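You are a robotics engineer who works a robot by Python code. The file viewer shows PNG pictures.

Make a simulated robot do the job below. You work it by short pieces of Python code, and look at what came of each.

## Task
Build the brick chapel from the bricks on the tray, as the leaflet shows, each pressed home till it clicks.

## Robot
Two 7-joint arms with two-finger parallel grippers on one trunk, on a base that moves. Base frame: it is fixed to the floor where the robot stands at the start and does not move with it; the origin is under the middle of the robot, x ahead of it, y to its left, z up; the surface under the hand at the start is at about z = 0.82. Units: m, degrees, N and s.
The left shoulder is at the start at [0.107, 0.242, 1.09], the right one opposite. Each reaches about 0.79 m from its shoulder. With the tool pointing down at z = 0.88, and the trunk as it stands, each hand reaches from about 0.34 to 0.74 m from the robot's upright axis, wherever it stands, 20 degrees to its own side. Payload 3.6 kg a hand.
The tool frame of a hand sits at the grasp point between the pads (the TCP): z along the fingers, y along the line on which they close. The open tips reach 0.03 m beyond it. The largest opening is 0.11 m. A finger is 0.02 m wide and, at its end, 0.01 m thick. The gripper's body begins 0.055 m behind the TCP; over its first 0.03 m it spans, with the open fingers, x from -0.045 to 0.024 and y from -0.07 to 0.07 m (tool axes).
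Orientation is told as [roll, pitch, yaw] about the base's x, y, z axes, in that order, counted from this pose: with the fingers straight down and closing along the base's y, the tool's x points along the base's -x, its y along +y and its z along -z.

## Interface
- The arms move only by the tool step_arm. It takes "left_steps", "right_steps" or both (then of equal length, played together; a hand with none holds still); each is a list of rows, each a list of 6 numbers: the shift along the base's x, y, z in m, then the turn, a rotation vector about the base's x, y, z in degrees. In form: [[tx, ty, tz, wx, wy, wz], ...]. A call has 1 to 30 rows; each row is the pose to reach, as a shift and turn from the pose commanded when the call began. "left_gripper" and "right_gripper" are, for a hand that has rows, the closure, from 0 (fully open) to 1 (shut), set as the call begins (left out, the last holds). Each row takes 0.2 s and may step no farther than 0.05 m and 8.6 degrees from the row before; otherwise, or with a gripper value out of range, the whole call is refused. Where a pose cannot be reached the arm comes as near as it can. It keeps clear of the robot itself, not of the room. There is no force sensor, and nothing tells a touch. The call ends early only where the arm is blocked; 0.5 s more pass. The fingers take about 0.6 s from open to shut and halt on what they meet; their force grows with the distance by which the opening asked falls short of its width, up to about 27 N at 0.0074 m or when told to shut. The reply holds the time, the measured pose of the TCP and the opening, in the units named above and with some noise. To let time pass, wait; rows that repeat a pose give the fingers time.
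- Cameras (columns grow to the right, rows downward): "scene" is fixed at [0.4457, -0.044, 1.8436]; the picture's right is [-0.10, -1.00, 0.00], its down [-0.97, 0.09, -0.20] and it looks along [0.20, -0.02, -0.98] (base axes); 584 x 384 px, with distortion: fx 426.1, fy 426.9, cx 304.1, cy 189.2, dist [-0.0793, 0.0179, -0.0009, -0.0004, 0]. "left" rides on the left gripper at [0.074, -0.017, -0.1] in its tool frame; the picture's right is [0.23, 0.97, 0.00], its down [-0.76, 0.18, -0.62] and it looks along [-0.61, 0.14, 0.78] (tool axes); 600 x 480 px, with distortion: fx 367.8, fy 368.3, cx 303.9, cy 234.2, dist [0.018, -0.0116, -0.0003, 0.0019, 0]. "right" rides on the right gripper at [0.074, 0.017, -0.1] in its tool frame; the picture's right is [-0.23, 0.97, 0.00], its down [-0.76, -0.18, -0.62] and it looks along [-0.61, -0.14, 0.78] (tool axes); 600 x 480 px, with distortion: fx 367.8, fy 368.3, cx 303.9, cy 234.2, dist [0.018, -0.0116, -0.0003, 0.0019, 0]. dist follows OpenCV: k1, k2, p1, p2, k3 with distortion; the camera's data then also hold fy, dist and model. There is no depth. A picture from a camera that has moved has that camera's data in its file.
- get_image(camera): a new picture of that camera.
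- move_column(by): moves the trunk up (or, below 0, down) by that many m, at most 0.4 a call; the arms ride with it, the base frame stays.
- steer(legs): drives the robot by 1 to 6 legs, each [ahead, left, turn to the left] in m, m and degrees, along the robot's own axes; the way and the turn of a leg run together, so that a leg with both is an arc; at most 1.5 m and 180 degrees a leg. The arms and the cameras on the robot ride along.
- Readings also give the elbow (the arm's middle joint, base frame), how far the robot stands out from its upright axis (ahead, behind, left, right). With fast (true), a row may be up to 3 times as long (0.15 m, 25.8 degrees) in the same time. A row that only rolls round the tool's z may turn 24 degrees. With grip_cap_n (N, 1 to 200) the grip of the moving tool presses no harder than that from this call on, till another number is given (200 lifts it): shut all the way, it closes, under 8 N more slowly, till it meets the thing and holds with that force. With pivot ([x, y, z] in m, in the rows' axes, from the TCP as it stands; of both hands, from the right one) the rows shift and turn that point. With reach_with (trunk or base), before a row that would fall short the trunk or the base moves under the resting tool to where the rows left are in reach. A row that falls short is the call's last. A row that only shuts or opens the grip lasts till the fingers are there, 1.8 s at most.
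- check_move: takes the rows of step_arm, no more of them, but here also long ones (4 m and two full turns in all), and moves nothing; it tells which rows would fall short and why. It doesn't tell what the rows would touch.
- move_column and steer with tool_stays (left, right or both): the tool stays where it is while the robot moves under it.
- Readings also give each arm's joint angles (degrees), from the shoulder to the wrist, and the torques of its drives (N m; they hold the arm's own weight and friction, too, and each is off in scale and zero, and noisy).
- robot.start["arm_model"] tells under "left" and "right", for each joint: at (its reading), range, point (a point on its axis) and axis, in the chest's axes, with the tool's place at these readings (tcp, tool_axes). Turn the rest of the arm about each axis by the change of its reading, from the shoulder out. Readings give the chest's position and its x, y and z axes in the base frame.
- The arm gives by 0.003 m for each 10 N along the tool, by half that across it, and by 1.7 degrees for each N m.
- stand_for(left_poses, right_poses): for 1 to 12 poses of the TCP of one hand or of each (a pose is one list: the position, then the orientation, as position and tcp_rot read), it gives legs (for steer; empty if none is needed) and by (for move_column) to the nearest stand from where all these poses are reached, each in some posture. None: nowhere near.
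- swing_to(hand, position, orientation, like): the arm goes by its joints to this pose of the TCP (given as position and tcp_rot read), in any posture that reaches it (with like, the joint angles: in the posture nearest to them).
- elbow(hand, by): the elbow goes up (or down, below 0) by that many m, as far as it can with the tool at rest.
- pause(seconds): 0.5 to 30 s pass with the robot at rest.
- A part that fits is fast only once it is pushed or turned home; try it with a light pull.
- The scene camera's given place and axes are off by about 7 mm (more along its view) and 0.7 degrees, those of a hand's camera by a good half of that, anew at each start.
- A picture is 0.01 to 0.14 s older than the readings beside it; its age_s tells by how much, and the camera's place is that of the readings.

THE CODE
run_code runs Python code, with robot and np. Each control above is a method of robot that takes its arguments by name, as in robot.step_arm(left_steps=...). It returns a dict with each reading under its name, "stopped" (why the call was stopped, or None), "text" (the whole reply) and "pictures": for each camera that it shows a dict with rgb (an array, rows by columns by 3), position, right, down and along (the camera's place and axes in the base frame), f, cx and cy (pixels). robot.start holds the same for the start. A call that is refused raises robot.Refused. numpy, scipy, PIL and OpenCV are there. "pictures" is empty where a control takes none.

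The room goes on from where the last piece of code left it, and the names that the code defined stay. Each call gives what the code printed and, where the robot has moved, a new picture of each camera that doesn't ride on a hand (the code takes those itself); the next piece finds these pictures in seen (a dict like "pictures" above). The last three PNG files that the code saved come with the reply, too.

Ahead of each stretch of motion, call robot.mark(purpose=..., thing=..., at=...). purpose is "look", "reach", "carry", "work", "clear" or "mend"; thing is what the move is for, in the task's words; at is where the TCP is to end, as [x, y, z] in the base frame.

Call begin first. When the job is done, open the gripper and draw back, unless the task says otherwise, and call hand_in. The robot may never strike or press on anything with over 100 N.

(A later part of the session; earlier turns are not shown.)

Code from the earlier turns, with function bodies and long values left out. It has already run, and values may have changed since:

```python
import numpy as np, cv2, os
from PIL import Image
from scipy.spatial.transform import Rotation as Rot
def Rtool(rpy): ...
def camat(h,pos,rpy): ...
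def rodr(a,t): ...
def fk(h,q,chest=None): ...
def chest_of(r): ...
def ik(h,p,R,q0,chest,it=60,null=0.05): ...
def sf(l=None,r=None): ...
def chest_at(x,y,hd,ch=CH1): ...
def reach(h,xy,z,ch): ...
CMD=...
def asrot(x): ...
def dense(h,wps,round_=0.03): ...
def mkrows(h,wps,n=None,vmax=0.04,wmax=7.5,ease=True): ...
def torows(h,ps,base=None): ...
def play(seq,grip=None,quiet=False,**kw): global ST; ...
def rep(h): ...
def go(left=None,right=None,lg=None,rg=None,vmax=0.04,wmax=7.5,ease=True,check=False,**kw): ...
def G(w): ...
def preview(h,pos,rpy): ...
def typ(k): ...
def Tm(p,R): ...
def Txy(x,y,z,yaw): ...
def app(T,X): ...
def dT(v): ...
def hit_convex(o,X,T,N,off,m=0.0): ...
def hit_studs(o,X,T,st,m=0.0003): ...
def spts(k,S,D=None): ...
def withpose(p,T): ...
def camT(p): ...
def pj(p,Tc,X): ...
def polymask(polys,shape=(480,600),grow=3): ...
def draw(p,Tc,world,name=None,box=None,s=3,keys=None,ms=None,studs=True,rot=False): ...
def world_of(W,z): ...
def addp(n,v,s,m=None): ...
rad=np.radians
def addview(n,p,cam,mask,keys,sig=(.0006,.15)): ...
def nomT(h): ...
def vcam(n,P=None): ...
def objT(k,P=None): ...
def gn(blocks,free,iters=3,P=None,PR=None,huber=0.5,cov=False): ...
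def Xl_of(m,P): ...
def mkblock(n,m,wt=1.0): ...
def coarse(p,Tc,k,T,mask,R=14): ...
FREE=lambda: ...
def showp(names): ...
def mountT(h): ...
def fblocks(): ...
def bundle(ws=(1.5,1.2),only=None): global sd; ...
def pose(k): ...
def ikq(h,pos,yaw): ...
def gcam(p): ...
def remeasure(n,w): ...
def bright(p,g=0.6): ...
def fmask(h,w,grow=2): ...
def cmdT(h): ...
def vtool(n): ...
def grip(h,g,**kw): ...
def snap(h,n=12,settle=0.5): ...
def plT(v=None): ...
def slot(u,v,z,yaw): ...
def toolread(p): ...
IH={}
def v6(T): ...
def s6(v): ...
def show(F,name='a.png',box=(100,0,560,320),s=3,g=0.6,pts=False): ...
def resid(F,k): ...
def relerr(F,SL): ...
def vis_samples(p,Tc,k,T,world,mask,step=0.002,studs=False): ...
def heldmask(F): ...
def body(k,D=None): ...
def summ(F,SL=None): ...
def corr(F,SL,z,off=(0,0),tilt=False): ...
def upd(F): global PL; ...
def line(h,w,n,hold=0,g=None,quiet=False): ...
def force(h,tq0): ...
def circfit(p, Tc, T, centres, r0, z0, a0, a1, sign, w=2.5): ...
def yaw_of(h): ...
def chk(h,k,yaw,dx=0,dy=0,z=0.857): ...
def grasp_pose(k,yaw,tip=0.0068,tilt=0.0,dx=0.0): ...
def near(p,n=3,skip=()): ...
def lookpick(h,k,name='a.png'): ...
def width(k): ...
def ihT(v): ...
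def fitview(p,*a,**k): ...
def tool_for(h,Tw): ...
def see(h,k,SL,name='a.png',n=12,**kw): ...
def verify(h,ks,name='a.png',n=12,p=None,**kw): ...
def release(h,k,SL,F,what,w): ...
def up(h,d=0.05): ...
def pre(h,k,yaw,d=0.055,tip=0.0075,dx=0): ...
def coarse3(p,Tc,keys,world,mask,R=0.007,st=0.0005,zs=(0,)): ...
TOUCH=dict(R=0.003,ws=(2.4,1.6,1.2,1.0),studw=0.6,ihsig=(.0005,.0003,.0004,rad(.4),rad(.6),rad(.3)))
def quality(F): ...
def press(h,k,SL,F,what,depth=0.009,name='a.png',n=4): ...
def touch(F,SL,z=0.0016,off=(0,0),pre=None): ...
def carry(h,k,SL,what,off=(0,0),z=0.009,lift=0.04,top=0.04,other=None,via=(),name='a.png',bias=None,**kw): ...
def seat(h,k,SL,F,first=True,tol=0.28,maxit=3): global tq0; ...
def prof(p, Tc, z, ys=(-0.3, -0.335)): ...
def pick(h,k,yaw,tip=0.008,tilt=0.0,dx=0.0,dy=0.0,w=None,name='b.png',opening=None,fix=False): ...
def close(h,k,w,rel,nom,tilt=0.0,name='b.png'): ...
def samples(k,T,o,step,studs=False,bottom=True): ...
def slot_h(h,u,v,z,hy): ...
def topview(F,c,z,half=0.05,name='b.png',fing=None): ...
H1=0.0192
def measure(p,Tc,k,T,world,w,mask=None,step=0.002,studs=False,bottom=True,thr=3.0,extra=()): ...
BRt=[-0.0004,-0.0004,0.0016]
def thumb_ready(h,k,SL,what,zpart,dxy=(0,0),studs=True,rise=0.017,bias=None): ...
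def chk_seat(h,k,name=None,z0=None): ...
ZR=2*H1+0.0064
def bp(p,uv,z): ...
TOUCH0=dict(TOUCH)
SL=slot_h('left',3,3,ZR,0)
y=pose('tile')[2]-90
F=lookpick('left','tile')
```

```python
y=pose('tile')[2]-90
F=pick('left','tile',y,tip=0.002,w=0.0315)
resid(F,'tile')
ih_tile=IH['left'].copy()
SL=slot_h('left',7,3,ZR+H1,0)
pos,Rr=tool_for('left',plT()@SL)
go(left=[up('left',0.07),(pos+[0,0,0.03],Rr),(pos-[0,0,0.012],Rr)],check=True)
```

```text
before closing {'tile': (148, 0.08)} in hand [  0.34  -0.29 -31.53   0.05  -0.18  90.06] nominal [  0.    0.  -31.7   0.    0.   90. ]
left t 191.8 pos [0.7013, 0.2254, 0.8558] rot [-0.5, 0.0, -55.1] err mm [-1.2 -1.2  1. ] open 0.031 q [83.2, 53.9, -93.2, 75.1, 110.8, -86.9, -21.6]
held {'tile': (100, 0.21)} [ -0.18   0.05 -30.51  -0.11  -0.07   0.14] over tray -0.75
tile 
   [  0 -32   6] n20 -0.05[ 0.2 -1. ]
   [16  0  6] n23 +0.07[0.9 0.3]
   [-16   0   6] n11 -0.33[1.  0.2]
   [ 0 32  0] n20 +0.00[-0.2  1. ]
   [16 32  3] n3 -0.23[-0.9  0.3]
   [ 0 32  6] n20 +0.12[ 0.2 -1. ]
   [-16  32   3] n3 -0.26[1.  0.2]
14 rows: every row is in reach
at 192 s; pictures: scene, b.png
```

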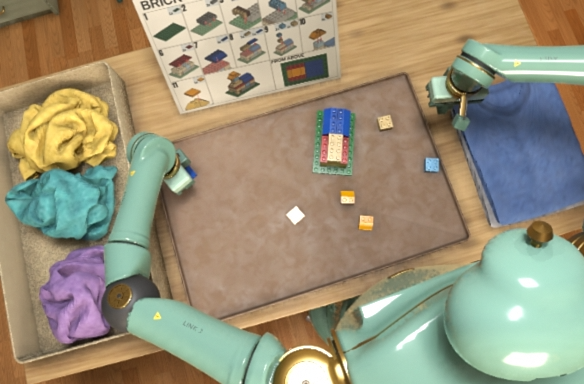

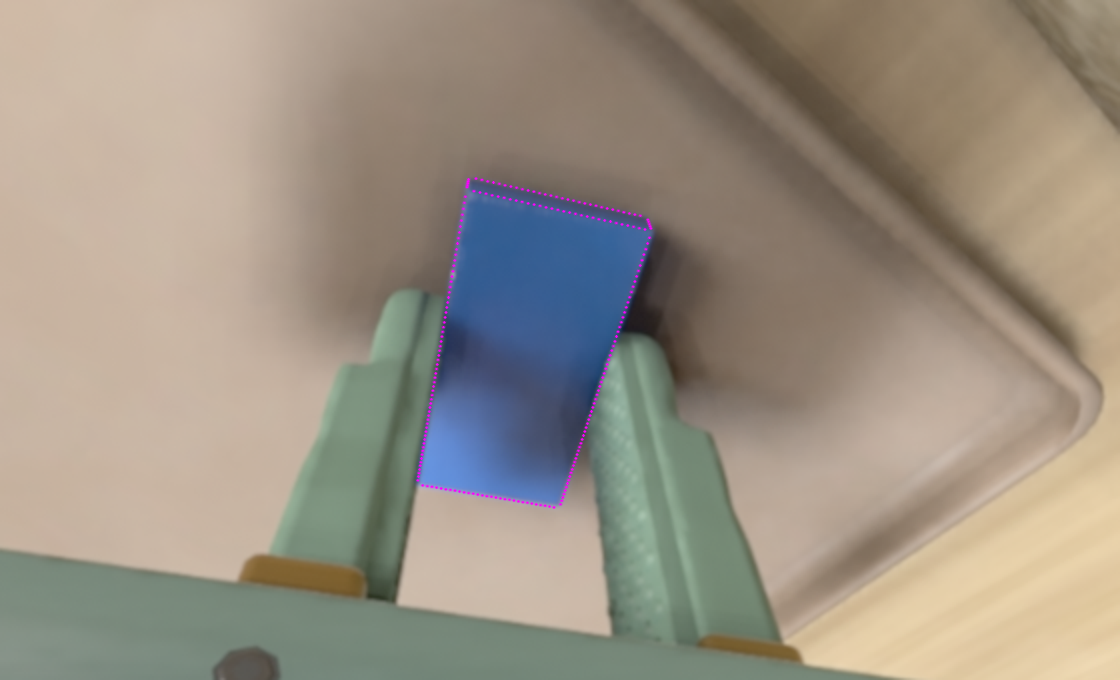

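```python
F=carry('left','tile',SL,'blue tile',bias=[-0.0012,-0.0002,0.0015],lift=0.075,top=0.03)
resid(F,'tile')
```

```text
left t 195.1 pos [0.7877, -0.1553, 0.9346] rot [-0.4, 0.0, -10.0] err mm [-1.5 -0.7  1.2] open 0.031 q [98.7, 7.4, -103.5, 73.6, 122.1, -92.1, 69.0]
{'plate': (180, 0.2), 'r1': (88, 0.31), 's1': (20, 0.19), 's2': (42, 0.23), 't1': (109, 0.14), 'tile': (84, 0.21)} 
 v [-0.09  0.45 -0.24 -0.26  0.05 -0.  ] pl [-0.68 -1.7  -0.3 ] ih [ -0.03   0.05 -30.66  -0.22  -0.07   0.23] tool-cmd [-1.81 -1.53  1.7 ]
 rel [ 0.46 -0.07  9.05  0.07  0.36  0.3 ]
tile 
   [  0 -32   6] n20 +0.08[ 0.2 -1. ]
   [16  0  6] n21 -0.05[0.9 0.3]
   [-16   0   6] n1 +0.38[1.  0.2]
   [ 0 32  0] n20 +0.14[-0.2  1. ]
   [16 32  3] n2 -0.82[-0.9  0.3]
   [ 0 32  6] n20 +0.28[ 0.2 -1. ]
at 195 s; pictures: scene, a.png
```

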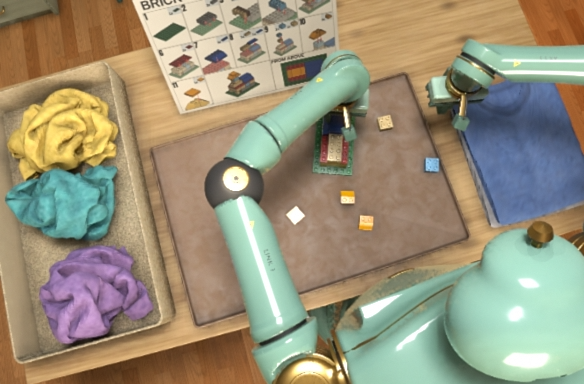

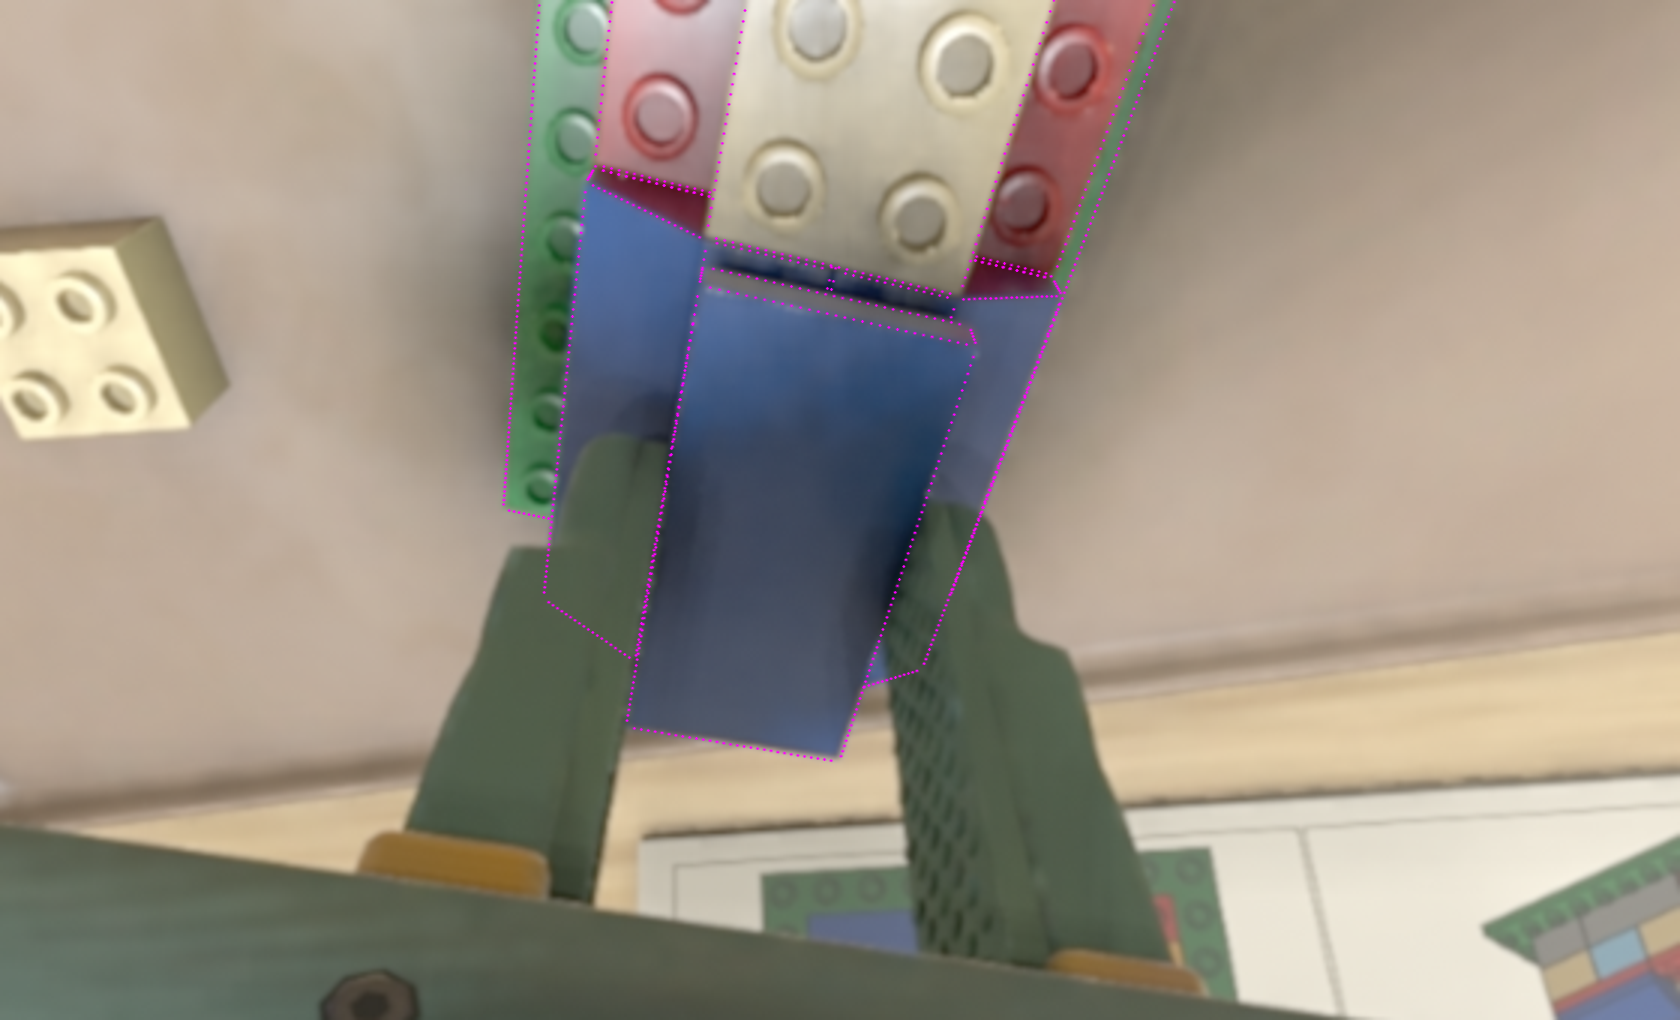

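```python
IH['left']=np.r_[-0.0001,0.0001,-0.0306,0,0,rad(0.12)]
TOUCH['ihsig']=(.0003,.0002,.0003,rad(.2),rad(.3),rad(.15))
F=fitview(F['p'],'tile',**TOUCH); summ(F,SL)
F=seat('left','tile',SL,F)
show(F,'a.png',box=(40,0,600,340),s=3)
```

```text
{'plate': (180, 0.2), 'r1': (88, 0.32), 's1': (20, 0.19), 's2': (42, 0.23), 't1': (109, 0.14), 'tile': (83, 0.24)} 
 v [-0.02  0.09 -0.23 -0.26  0.06  0.  ] pl [-0.14 -0.34 -0.01] ih [ -0.05   0.07 -30.64  -0.06  -0.01   0.16] tool-cmd [-1.95 -1.87  1.7 ]
 rel [ 0.49 -0.05  9.07  0.13  0.2   0.24]
{'plate': (182, 0.19), 'r1': (93, 0.35), 's1': (38, 0.1), 's2': (40, 0.25), 't1': (110, 0.14), 'tile': (97, 0.29)} 
 v [ 0.02 -0.21 -1.31 -0.13  0.1   0.01] pl [0.21 0.77 0.26] ih [ -0.03   0.06 -30.7   -0.1   -0.02   0.17] tool-cmd [-1.64 -0.85  3.79]
 rel [ 0.07 -0.11  3.62  0.08  0.29  0.14]
at 196 s; pictures: scene, a.png
```

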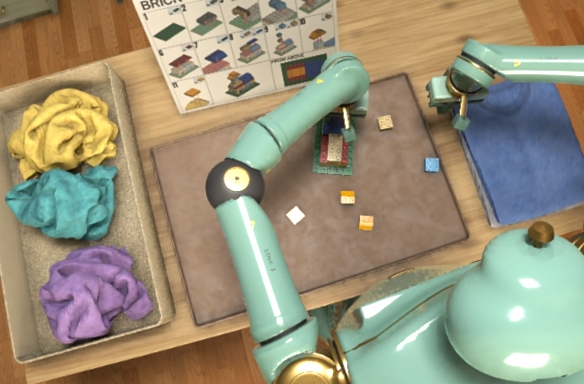

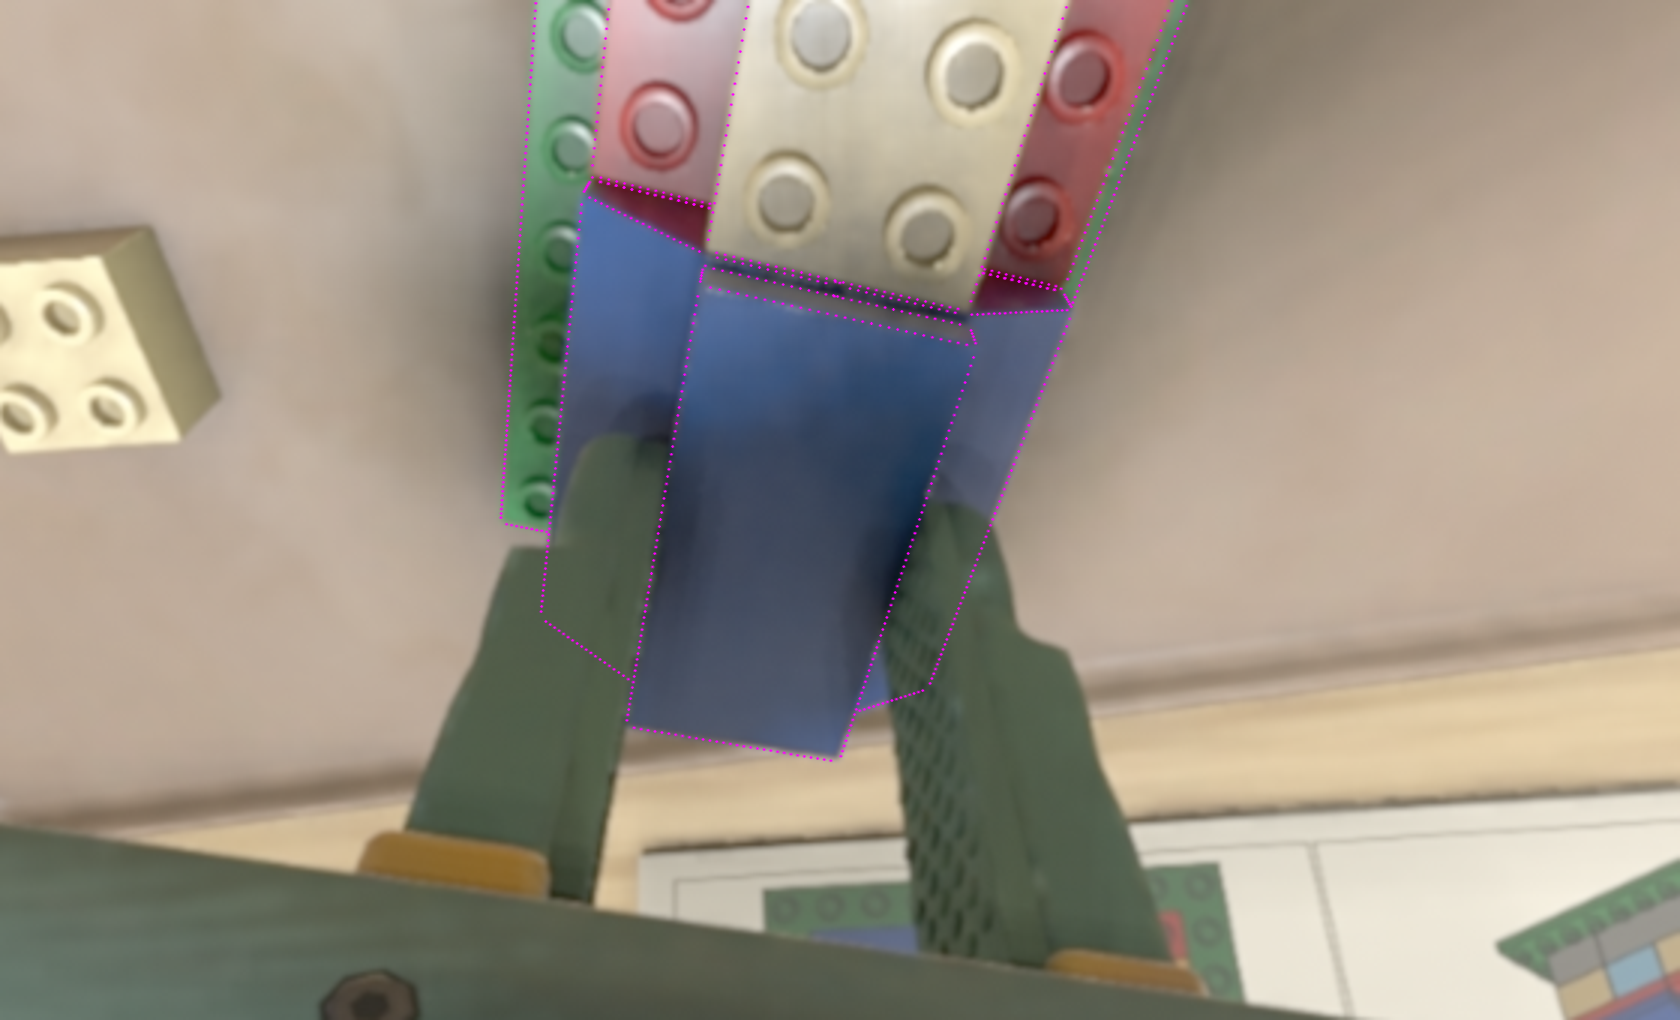

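```python
F=press('left','tile',SL,F,'blue tile',depth=0.0125)
resid(F,'tile')
```

```text
{'plate': (179, 0.22), 'r1': (93, 0.31), 's1': (36, 0.14), 's2': (40, 0.22), 't1': (113, 0.18), 'tile': (85, 0.19)} 
 v [ 0.07 -0.19 -1.04 -0.08  0.1  -0.01] pl [ 0.44  0.69 -0.15] ih [ -0.06  -0.02 -30.62  -0.18  -0.15   0.14] tool-cmd [-1.28 -0.31 13.56]
 rel [-0.05 -0.14  0.15 -0.27  0.32  0.21]
force [  5.1  -0.8 -24.1] open 0.0311
tile 
   [  0 -32   6] n20 -0.03[ 0.2 -1. ]
   [16  0  6] n22 +0.02[0.9 0.3]
   [-16   0   6] n11 -0.05[1.  0.2]
   [ 0 32  0] n7 +1.17[-0.2  1. ]
   [16 32  3] n2 -0.69[-0.9  0.3]
   [ 0 32  6] n20 +0.06[ 0.2 -1. ]
   [-16  32   3] n3 +0.51[1.  0.2]
at 197 s; pictures: scene, a.png
```

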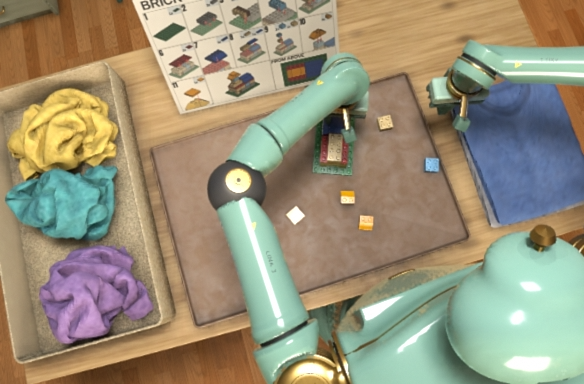

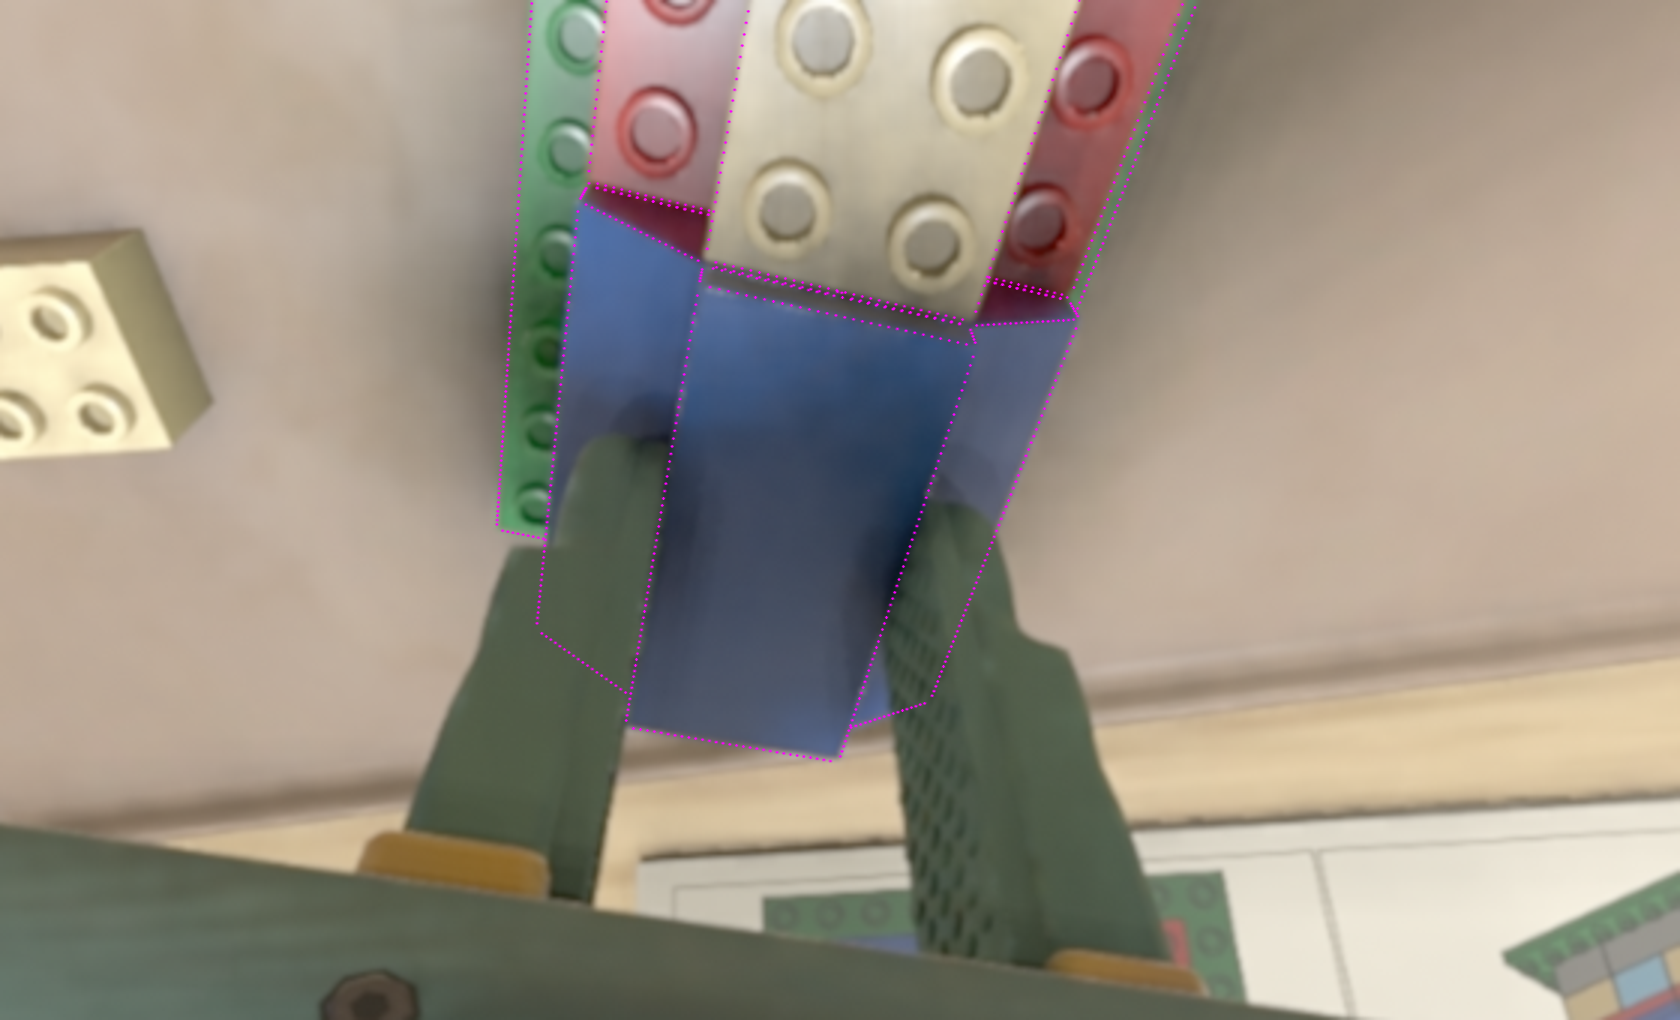

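```python
TOUCH.update(TOUCH0)
release('left','tile',SL,F,'blue tile',0.05)
y=pose('t22')[2]
robot.mark(purpose='reach',thing='tan 2x2 brick',at=list(grasp_pose('t22',y,0.008)[0]))
go(left=[up('left',0.03),(np.array([0.60,0.11,0.96]),Rot.from_euler('z',-20,degrees=True))],right=[pre('right','t22',y)],rg=G(0.05))
F=lookpick('right','t22')
```

```text
left t 200.7 pos [0.5989, 0.1102, 0.9603] rot [-0.5, 0.1, -19.8] err mm [-1.1  0.2  0.3] open 0.0498 q [104.0, 68.2, -104.5, 121.1, 117.0, -97.2, 48.5]
right t 200.7 pos [0.7916, -0.2802, 0.9178] rot [0.0, 0.1, 6.6] err mm [-0.4 -0.1  0.6] open 0.0497 q [102.8, 25.6, -111.6, 93.4, -110.6, 83.2, -130.2]
t22 {'t22': (204, 0.14)} shift [ 0.07  0.13 -0.11] tool-cmd [ 0.52 -0.27  0.05]
at 201 s; pictures: scene, a.png
```

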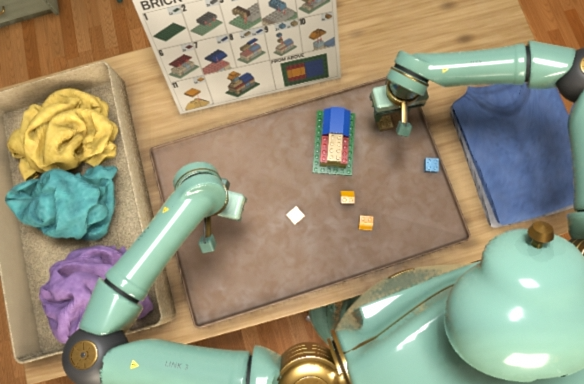

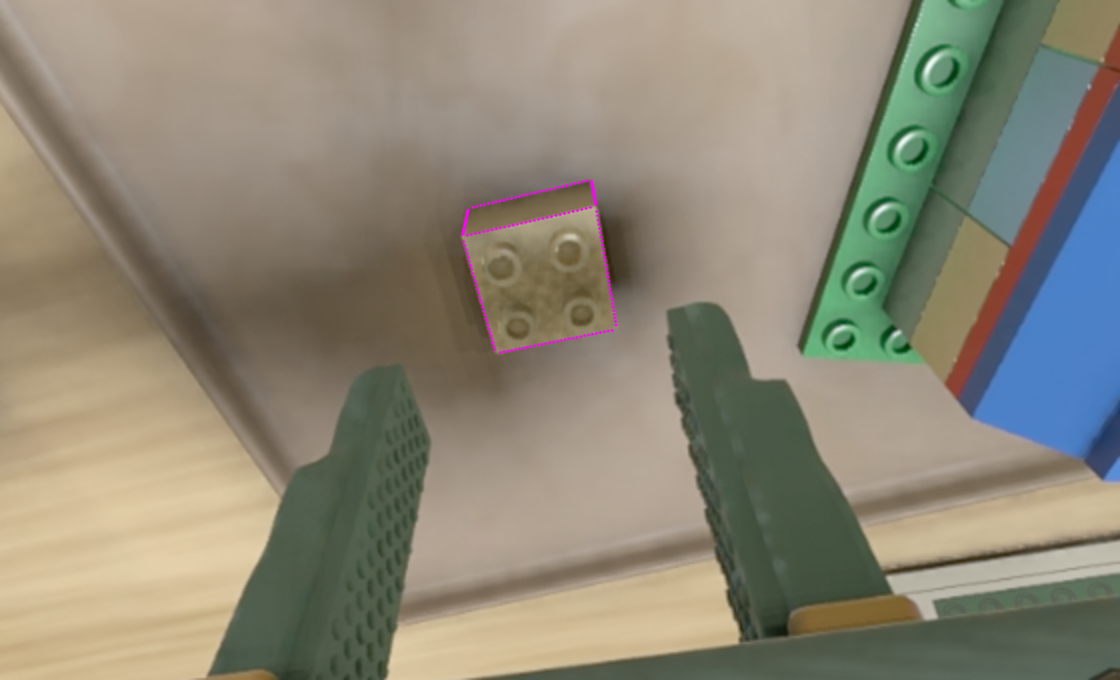

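```python
y=pose('t22')[2]
F=pick('right','t22',y,tip=0.008)
im=bright(F['p'],0.7)['rgb']; Image.fromarray(cv2.resize(im[0:300,400:600],None,fx=4,fy=4,interpolation=cv2.INTER_CUBIC)).save('a.png')
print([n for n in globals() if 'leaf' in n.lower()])
import os,glob; print(glob.glob('*.png'))
```

```text
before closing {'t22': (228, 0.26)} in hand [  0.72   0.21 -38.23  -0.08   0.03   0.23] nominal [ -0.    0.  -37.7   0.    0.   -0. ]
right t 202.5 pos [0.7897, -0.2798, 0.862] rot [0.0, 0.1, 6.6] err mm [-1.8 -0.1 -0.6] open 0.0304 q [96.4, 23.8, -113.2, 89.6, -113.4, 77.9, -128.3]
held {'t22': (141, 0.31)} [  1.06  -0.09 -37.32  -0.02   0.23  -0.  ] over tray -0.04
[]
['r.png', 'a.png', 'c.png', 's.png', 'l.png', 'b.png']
at 203 s; pictures: scene, b.png, a.png
```

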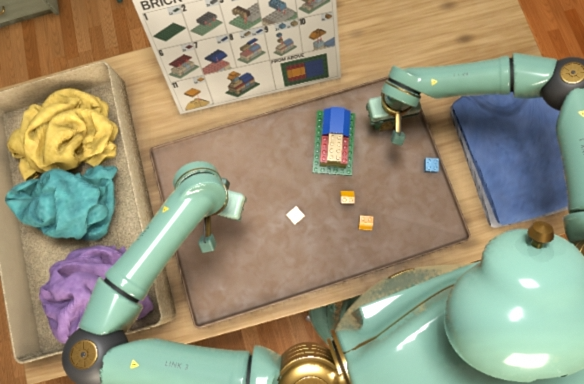

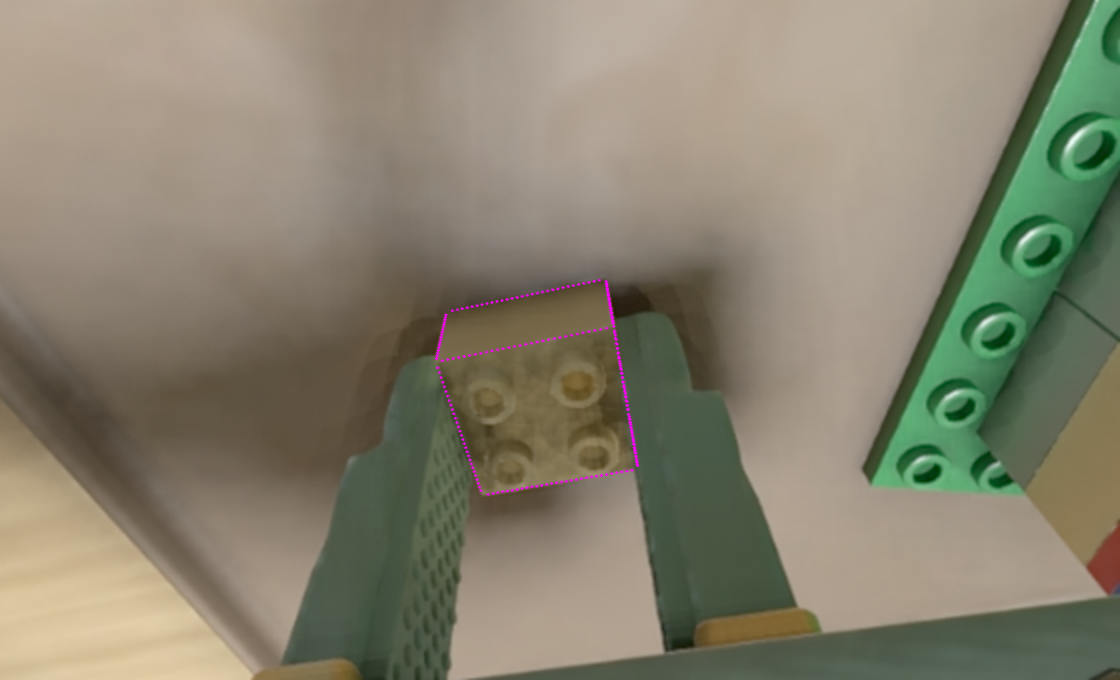

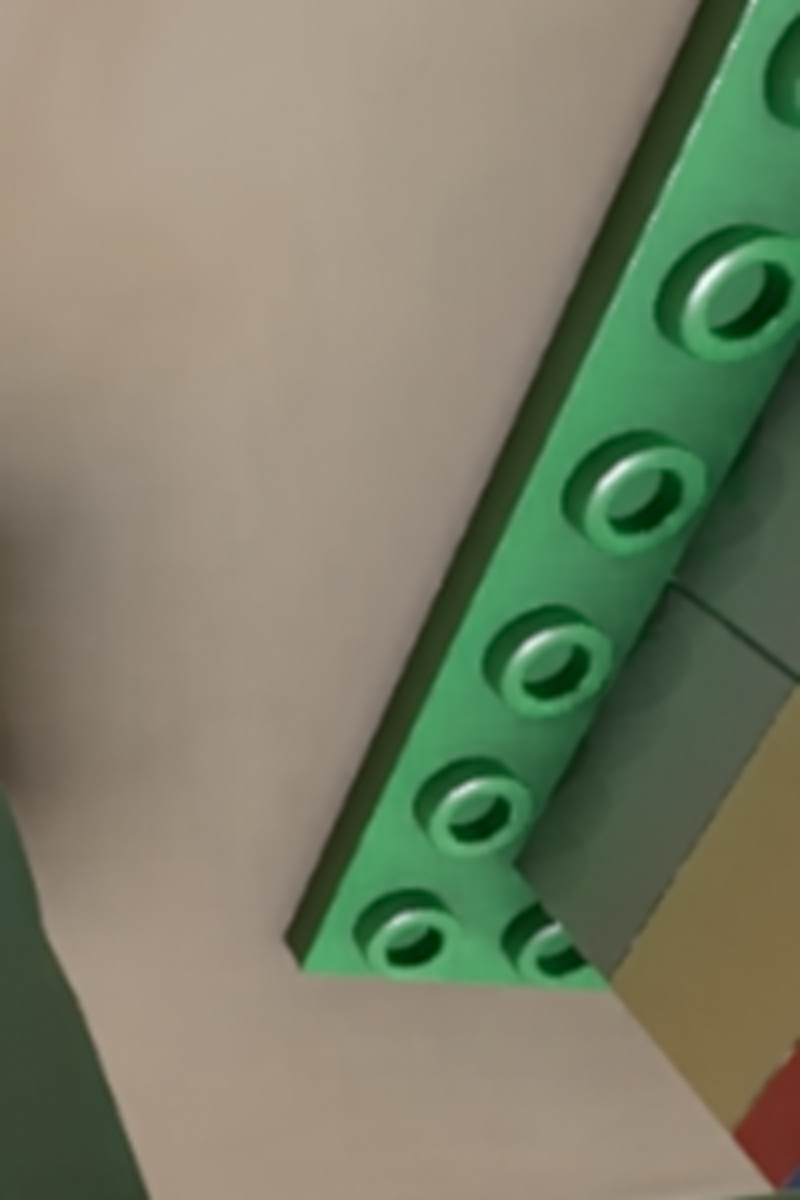

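```python
a=np.mean([robot.get_image(camera='scene')['pictures']['scene']['rgb'].astype(np.float32) for i in range(10)],0)
Image.fromarray(cv2.resize(np.clip(a[0:120,130:350],0,255).astype(np.uint8),None,fx=7,fy=7,interpolation=cv2.INTER_LANCZOS4)).save('c.png')
SL=slot_h('right',3,3,ZR+H1,0)
F=carry('right','t22',SL,'tan 2x2 brick',bias=BRt,lift=0.075,top=0.03)
```

```text
right t 204.5 pos [0.7226, -0.1446, 0.9399] rot [0.1, 0.2, -10.2] err mm [-1.3 -1.  -0.2] open 0.0304 q [100.7, 3.8, -104.8, 83.7, -112.2, 90.2, -103.5]
{'plate': (465, 0.27), 'arch': (81, 0.42), 't4': (103, 0.21), 'r1': (215, 0.18), 's2': (38, 0.05), 't1': (150, 0.26), 'tile': (40, 0.21), 't22': (139, 0.19)} 
 v [ 0.3   0.03 -1.35 -0.07 -0.09  0.01] pl [ 1.13 -0.34  0.21] ih [  1.    -0.17 -37.09  -0.05  -0.04   0.08] tool-cmd [ 0.53 -0.68  1.4 ]
 rel [-0.28  0.09  9.03 -0.01 -0.02 -0.22]
at 205 s; pictures: scene, c.png, a.png
```

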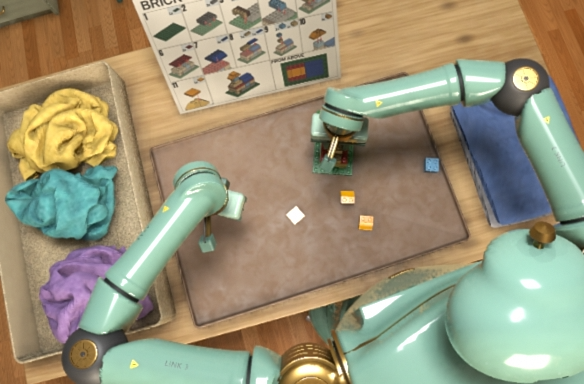

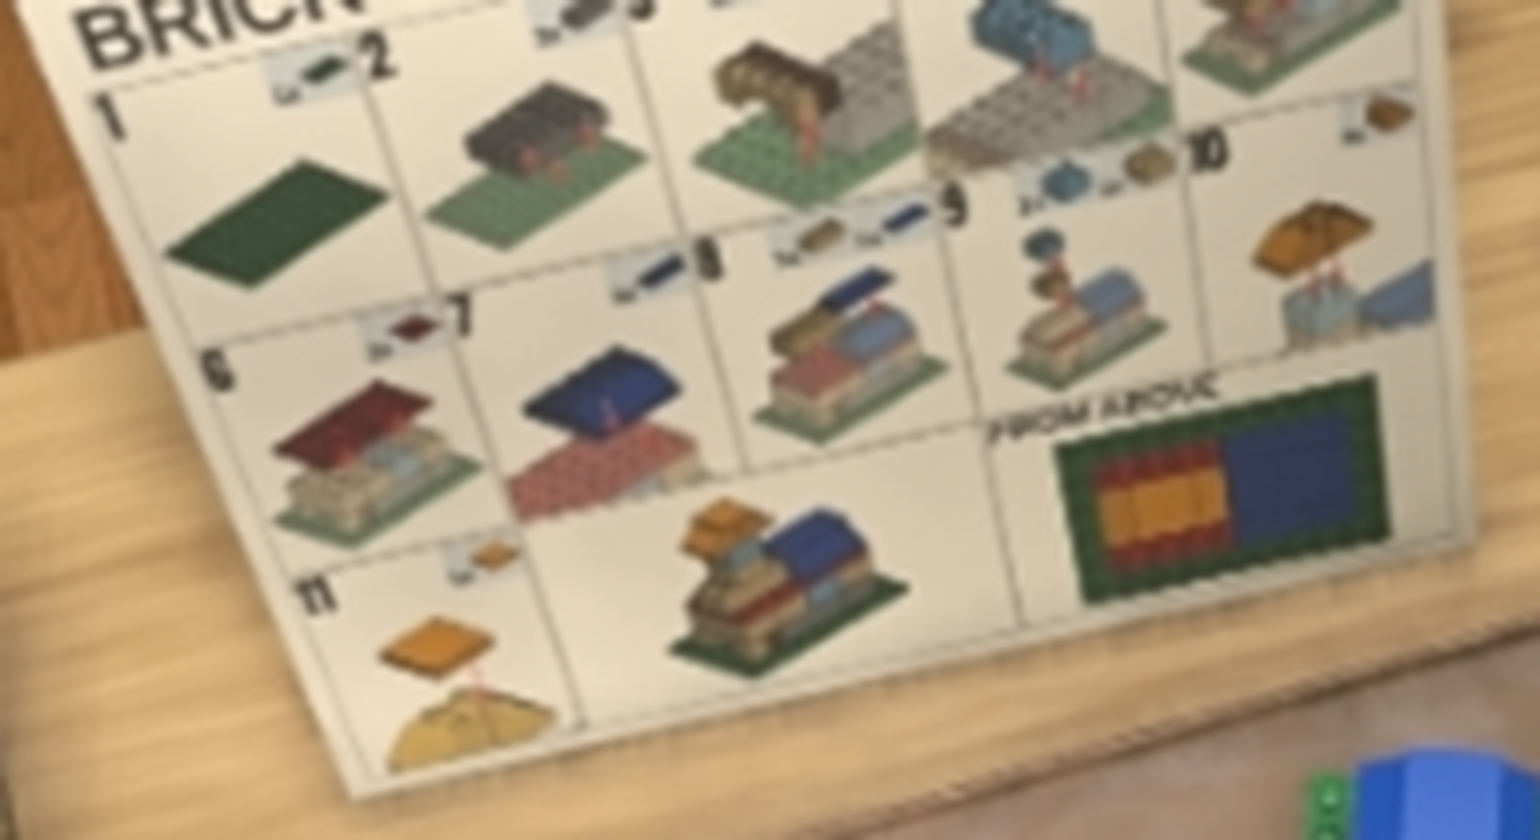

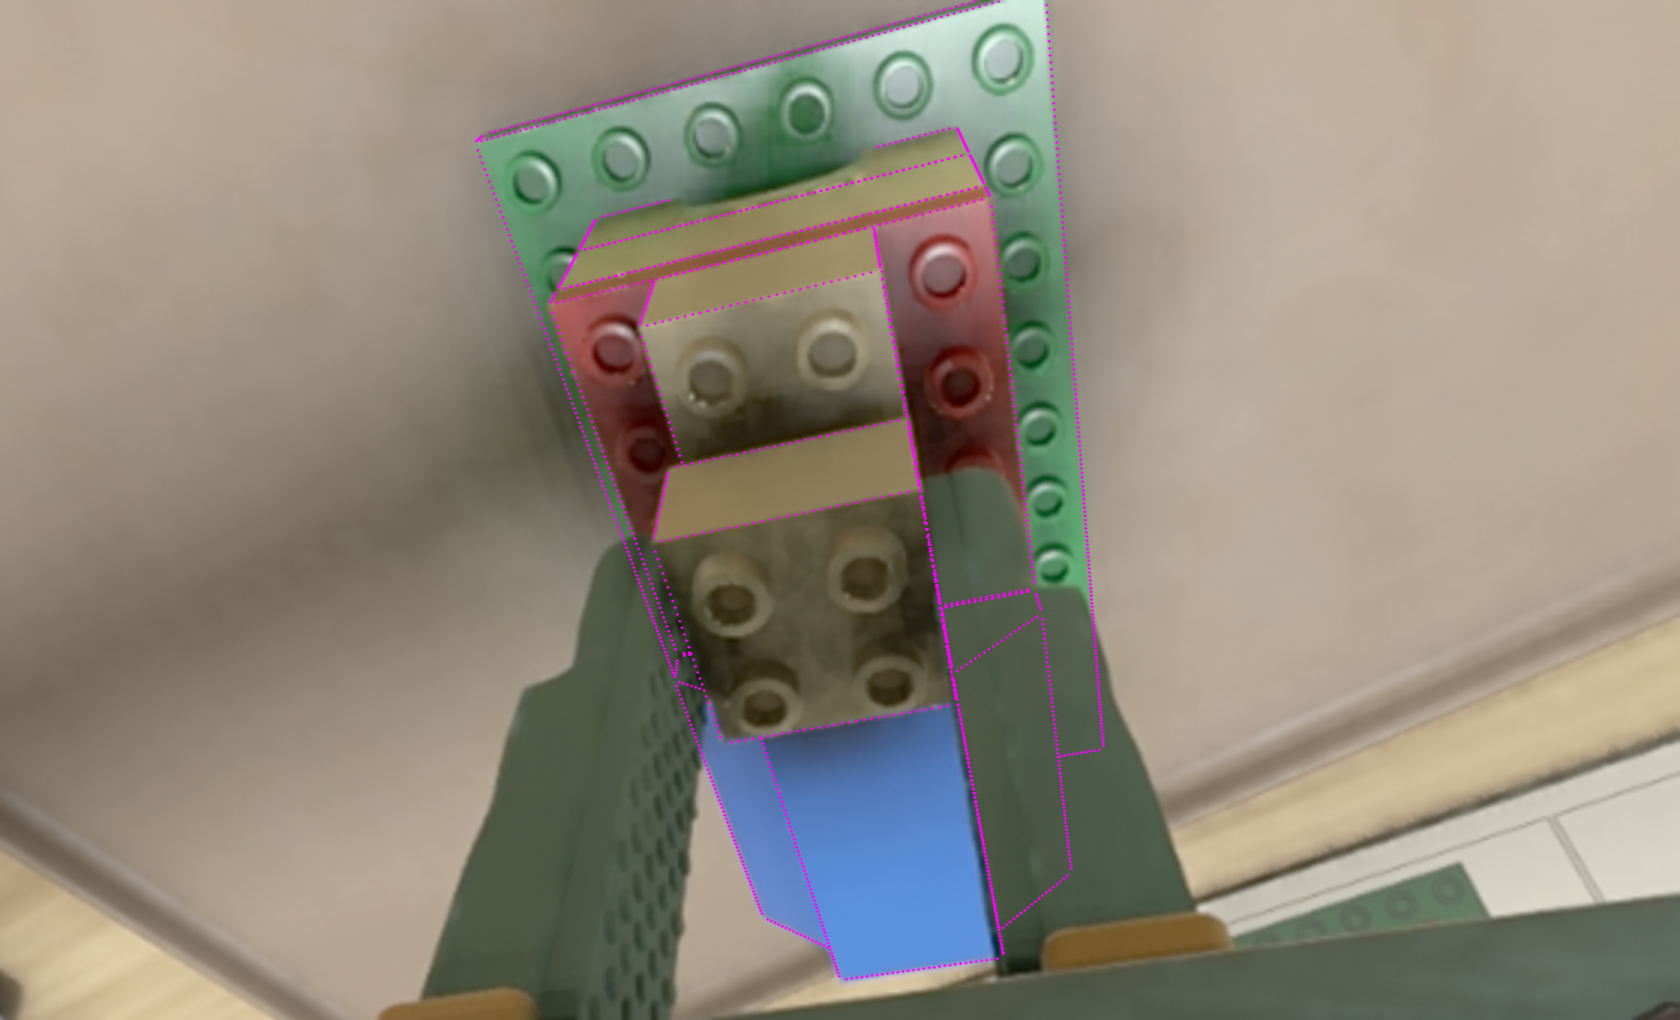

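```python
F=seat('right','t22',SL,F)
F=press('right','t22',SL,F,'tan 2x2 brick',depth=0.0085)
```

```text
{'plate': (453, 0.27), 'arch': (80, 0.29), 't4': (101, 0.22), 'r1': (216, 0.21), 's2': (37, 0.04), 't1': (145, 0.18), 'tile': (56, 0.32), 't22': (136, 0.19)} 
 v [-0.09 -0.06  0.34 -0.03 -0.15 -0.  ] pl [-0.29  0.3  -0.04] ih [  1.03  -0.17 -37.07  -0.07  -0.09   0.11] tool-cmd [ 0.46 -0.47  2.9 ]
 rel [ 0.29 -0.06  3.12  0.02 -0.12 -0.06]
{'plate': (443, 0.26), 'arch': (80, 0.42), 't4': (101, 0.2), 'r1': (205, 0.2), 's2': (36, 0.05), 't1': (142, 0.2), 'tile': (53, 0.35), 't22': (137, 0.2)} 
 v [ 0.02 -0.    0.17  0.02 -0.06 -0.  ] pl [ 0.08 -0.   -0.1 ] ih [  0.84  -0.05 -36.67  -0.03  -0.18   0.05] tool-cmd [ 0.51 -0.4   9.18]
 rel [ 0.1   0.1   0.08  0.08 -0.28 -0.16]
force [ -1.    4.3 -21.9] open 0.0304
at 206 s; pictures: scene, a.png
```

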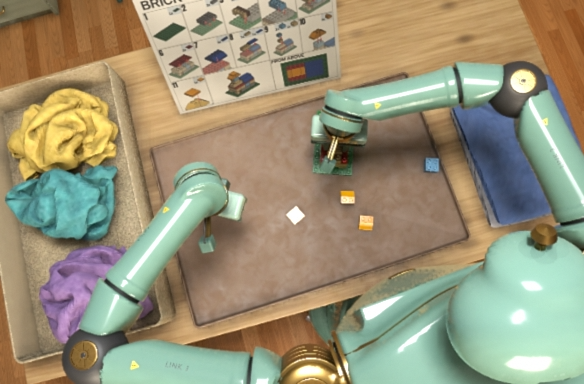

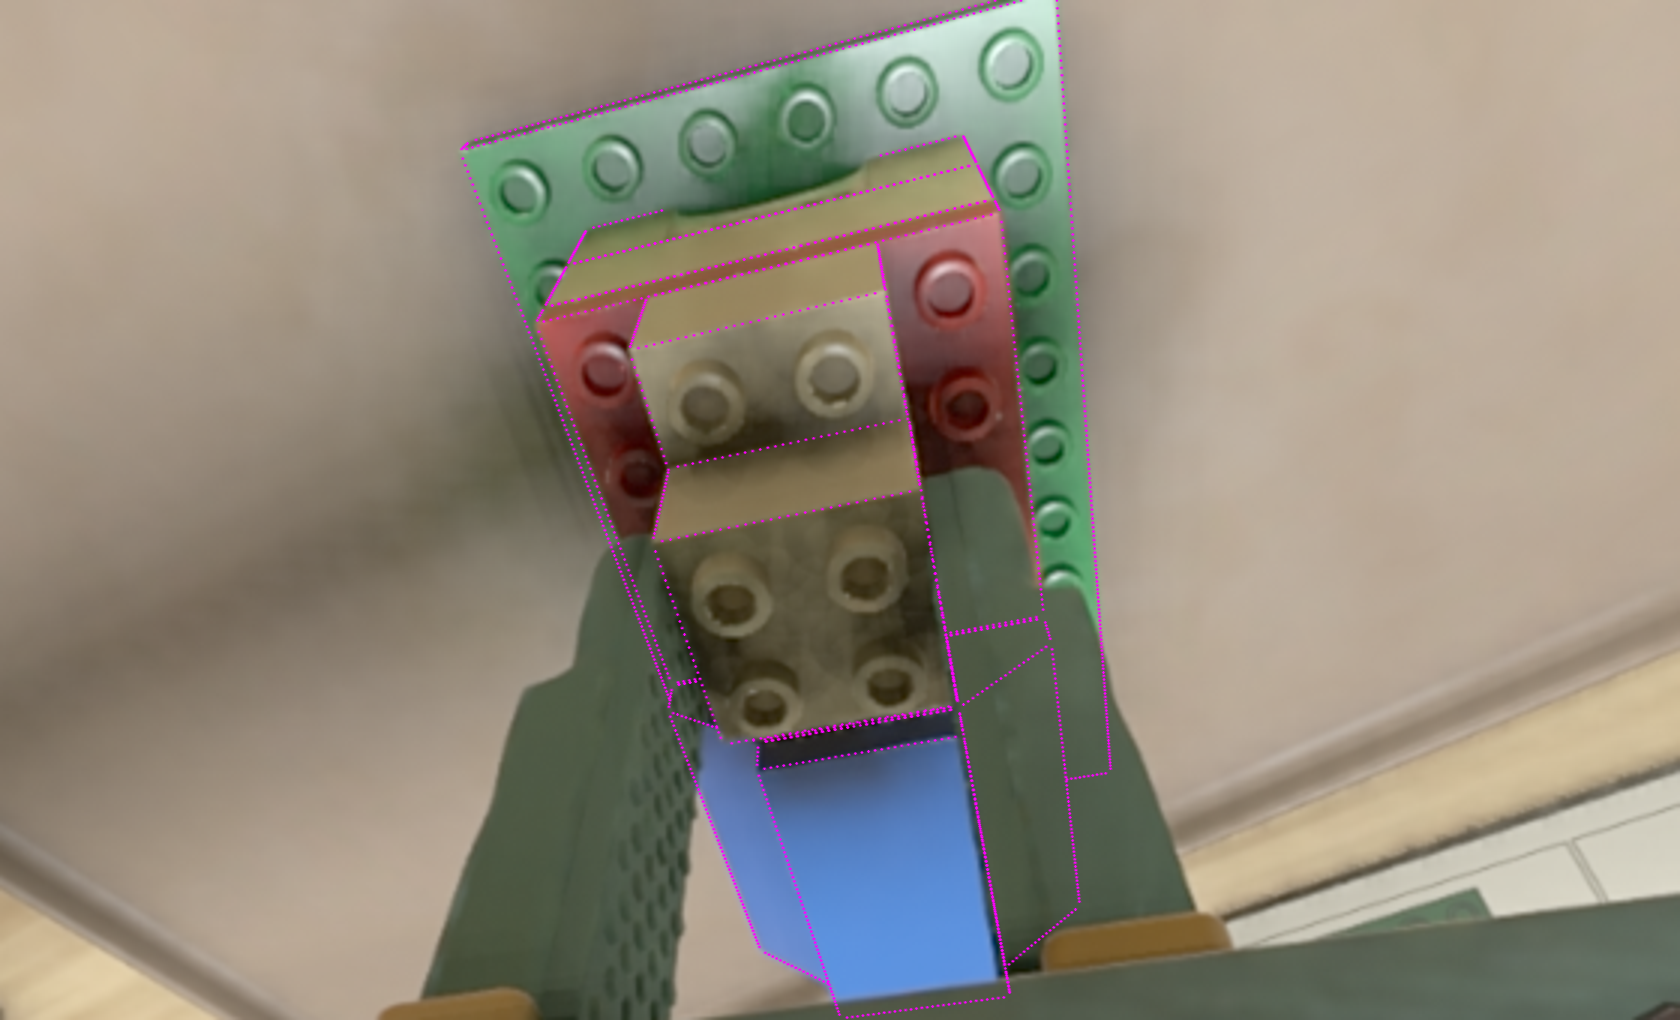

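```python
ps=[robot.get_image(camera='scene')['pictures']['scene'] for i in range(10)]
a=np.mean([p['rgb'].astype(np.float32) for p in ps],0)
Image.fromarray(cv2.resize(np.clip(a[130:210,395:475],0,255).astype(np.uint8),None,fx=12,fy=12,interpolation=cv2.INTER_LANCZOS4)).save('c.png')
for y in (-9.2,80.8,-99.2):
    print(y); go(right=[up('right',0.035),pre('right','b3',y),grasp_pose('b3',y,0.008)],check=True)
```

```text
-9.2
10 rows: every row is in reach
80.8
16 rows: every row is in reach
-99.2
16 rows: every row is in reach
at 206 s; pictures: scene, c.png
```

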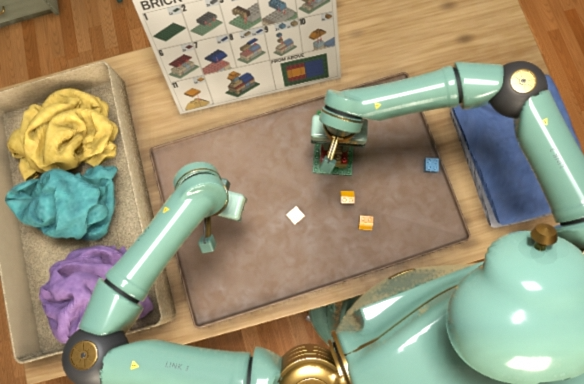

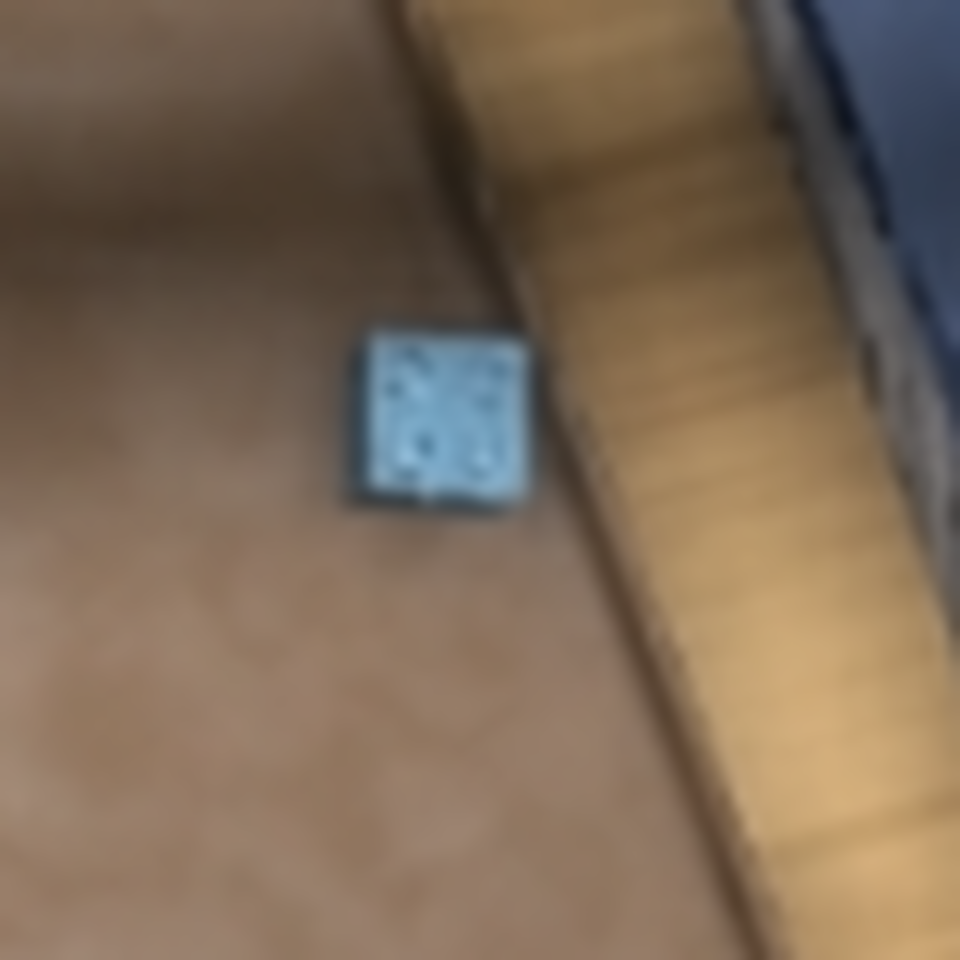

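```python
release('right','t22',SL,F,'tan 2x2 brick',0.044)
y=pose('b3')[2]-90
robot.mark(purpose='reach',thing='light blue 2x2 brick',at=list(grasp_pose('b3',y,0.008)[0]))
go(right=[up('right',0.03),(CMD['right'][0]+[-0.012,-0.06,0.03],Rot.from_euler('z',-30,degrees=True)),pre('right','b3',y,d=0.05)])
F=lookpick('right','b3')
topview(F,pose('b3'),0.011,fing=(y,0.044,-0.002,0),half=0.06)
```

```text
right t 210.8 pos [0.674, -0.3807, 0.9122] rot [0.0, 0.1, -99.4] err mm [-1.  -1.5  0. ] open 0.0444 q [92.8, 48.8, -103.4, 129.4, -132.2, 94.3, -12.5]
b3 {'b3': (239, 0.15)} shift [ 0.07 -0.58 -0.03] tool-cmd [-0.11 -1.42  1.27]
at 211 s; pictures: scene, a.png, b.png
```

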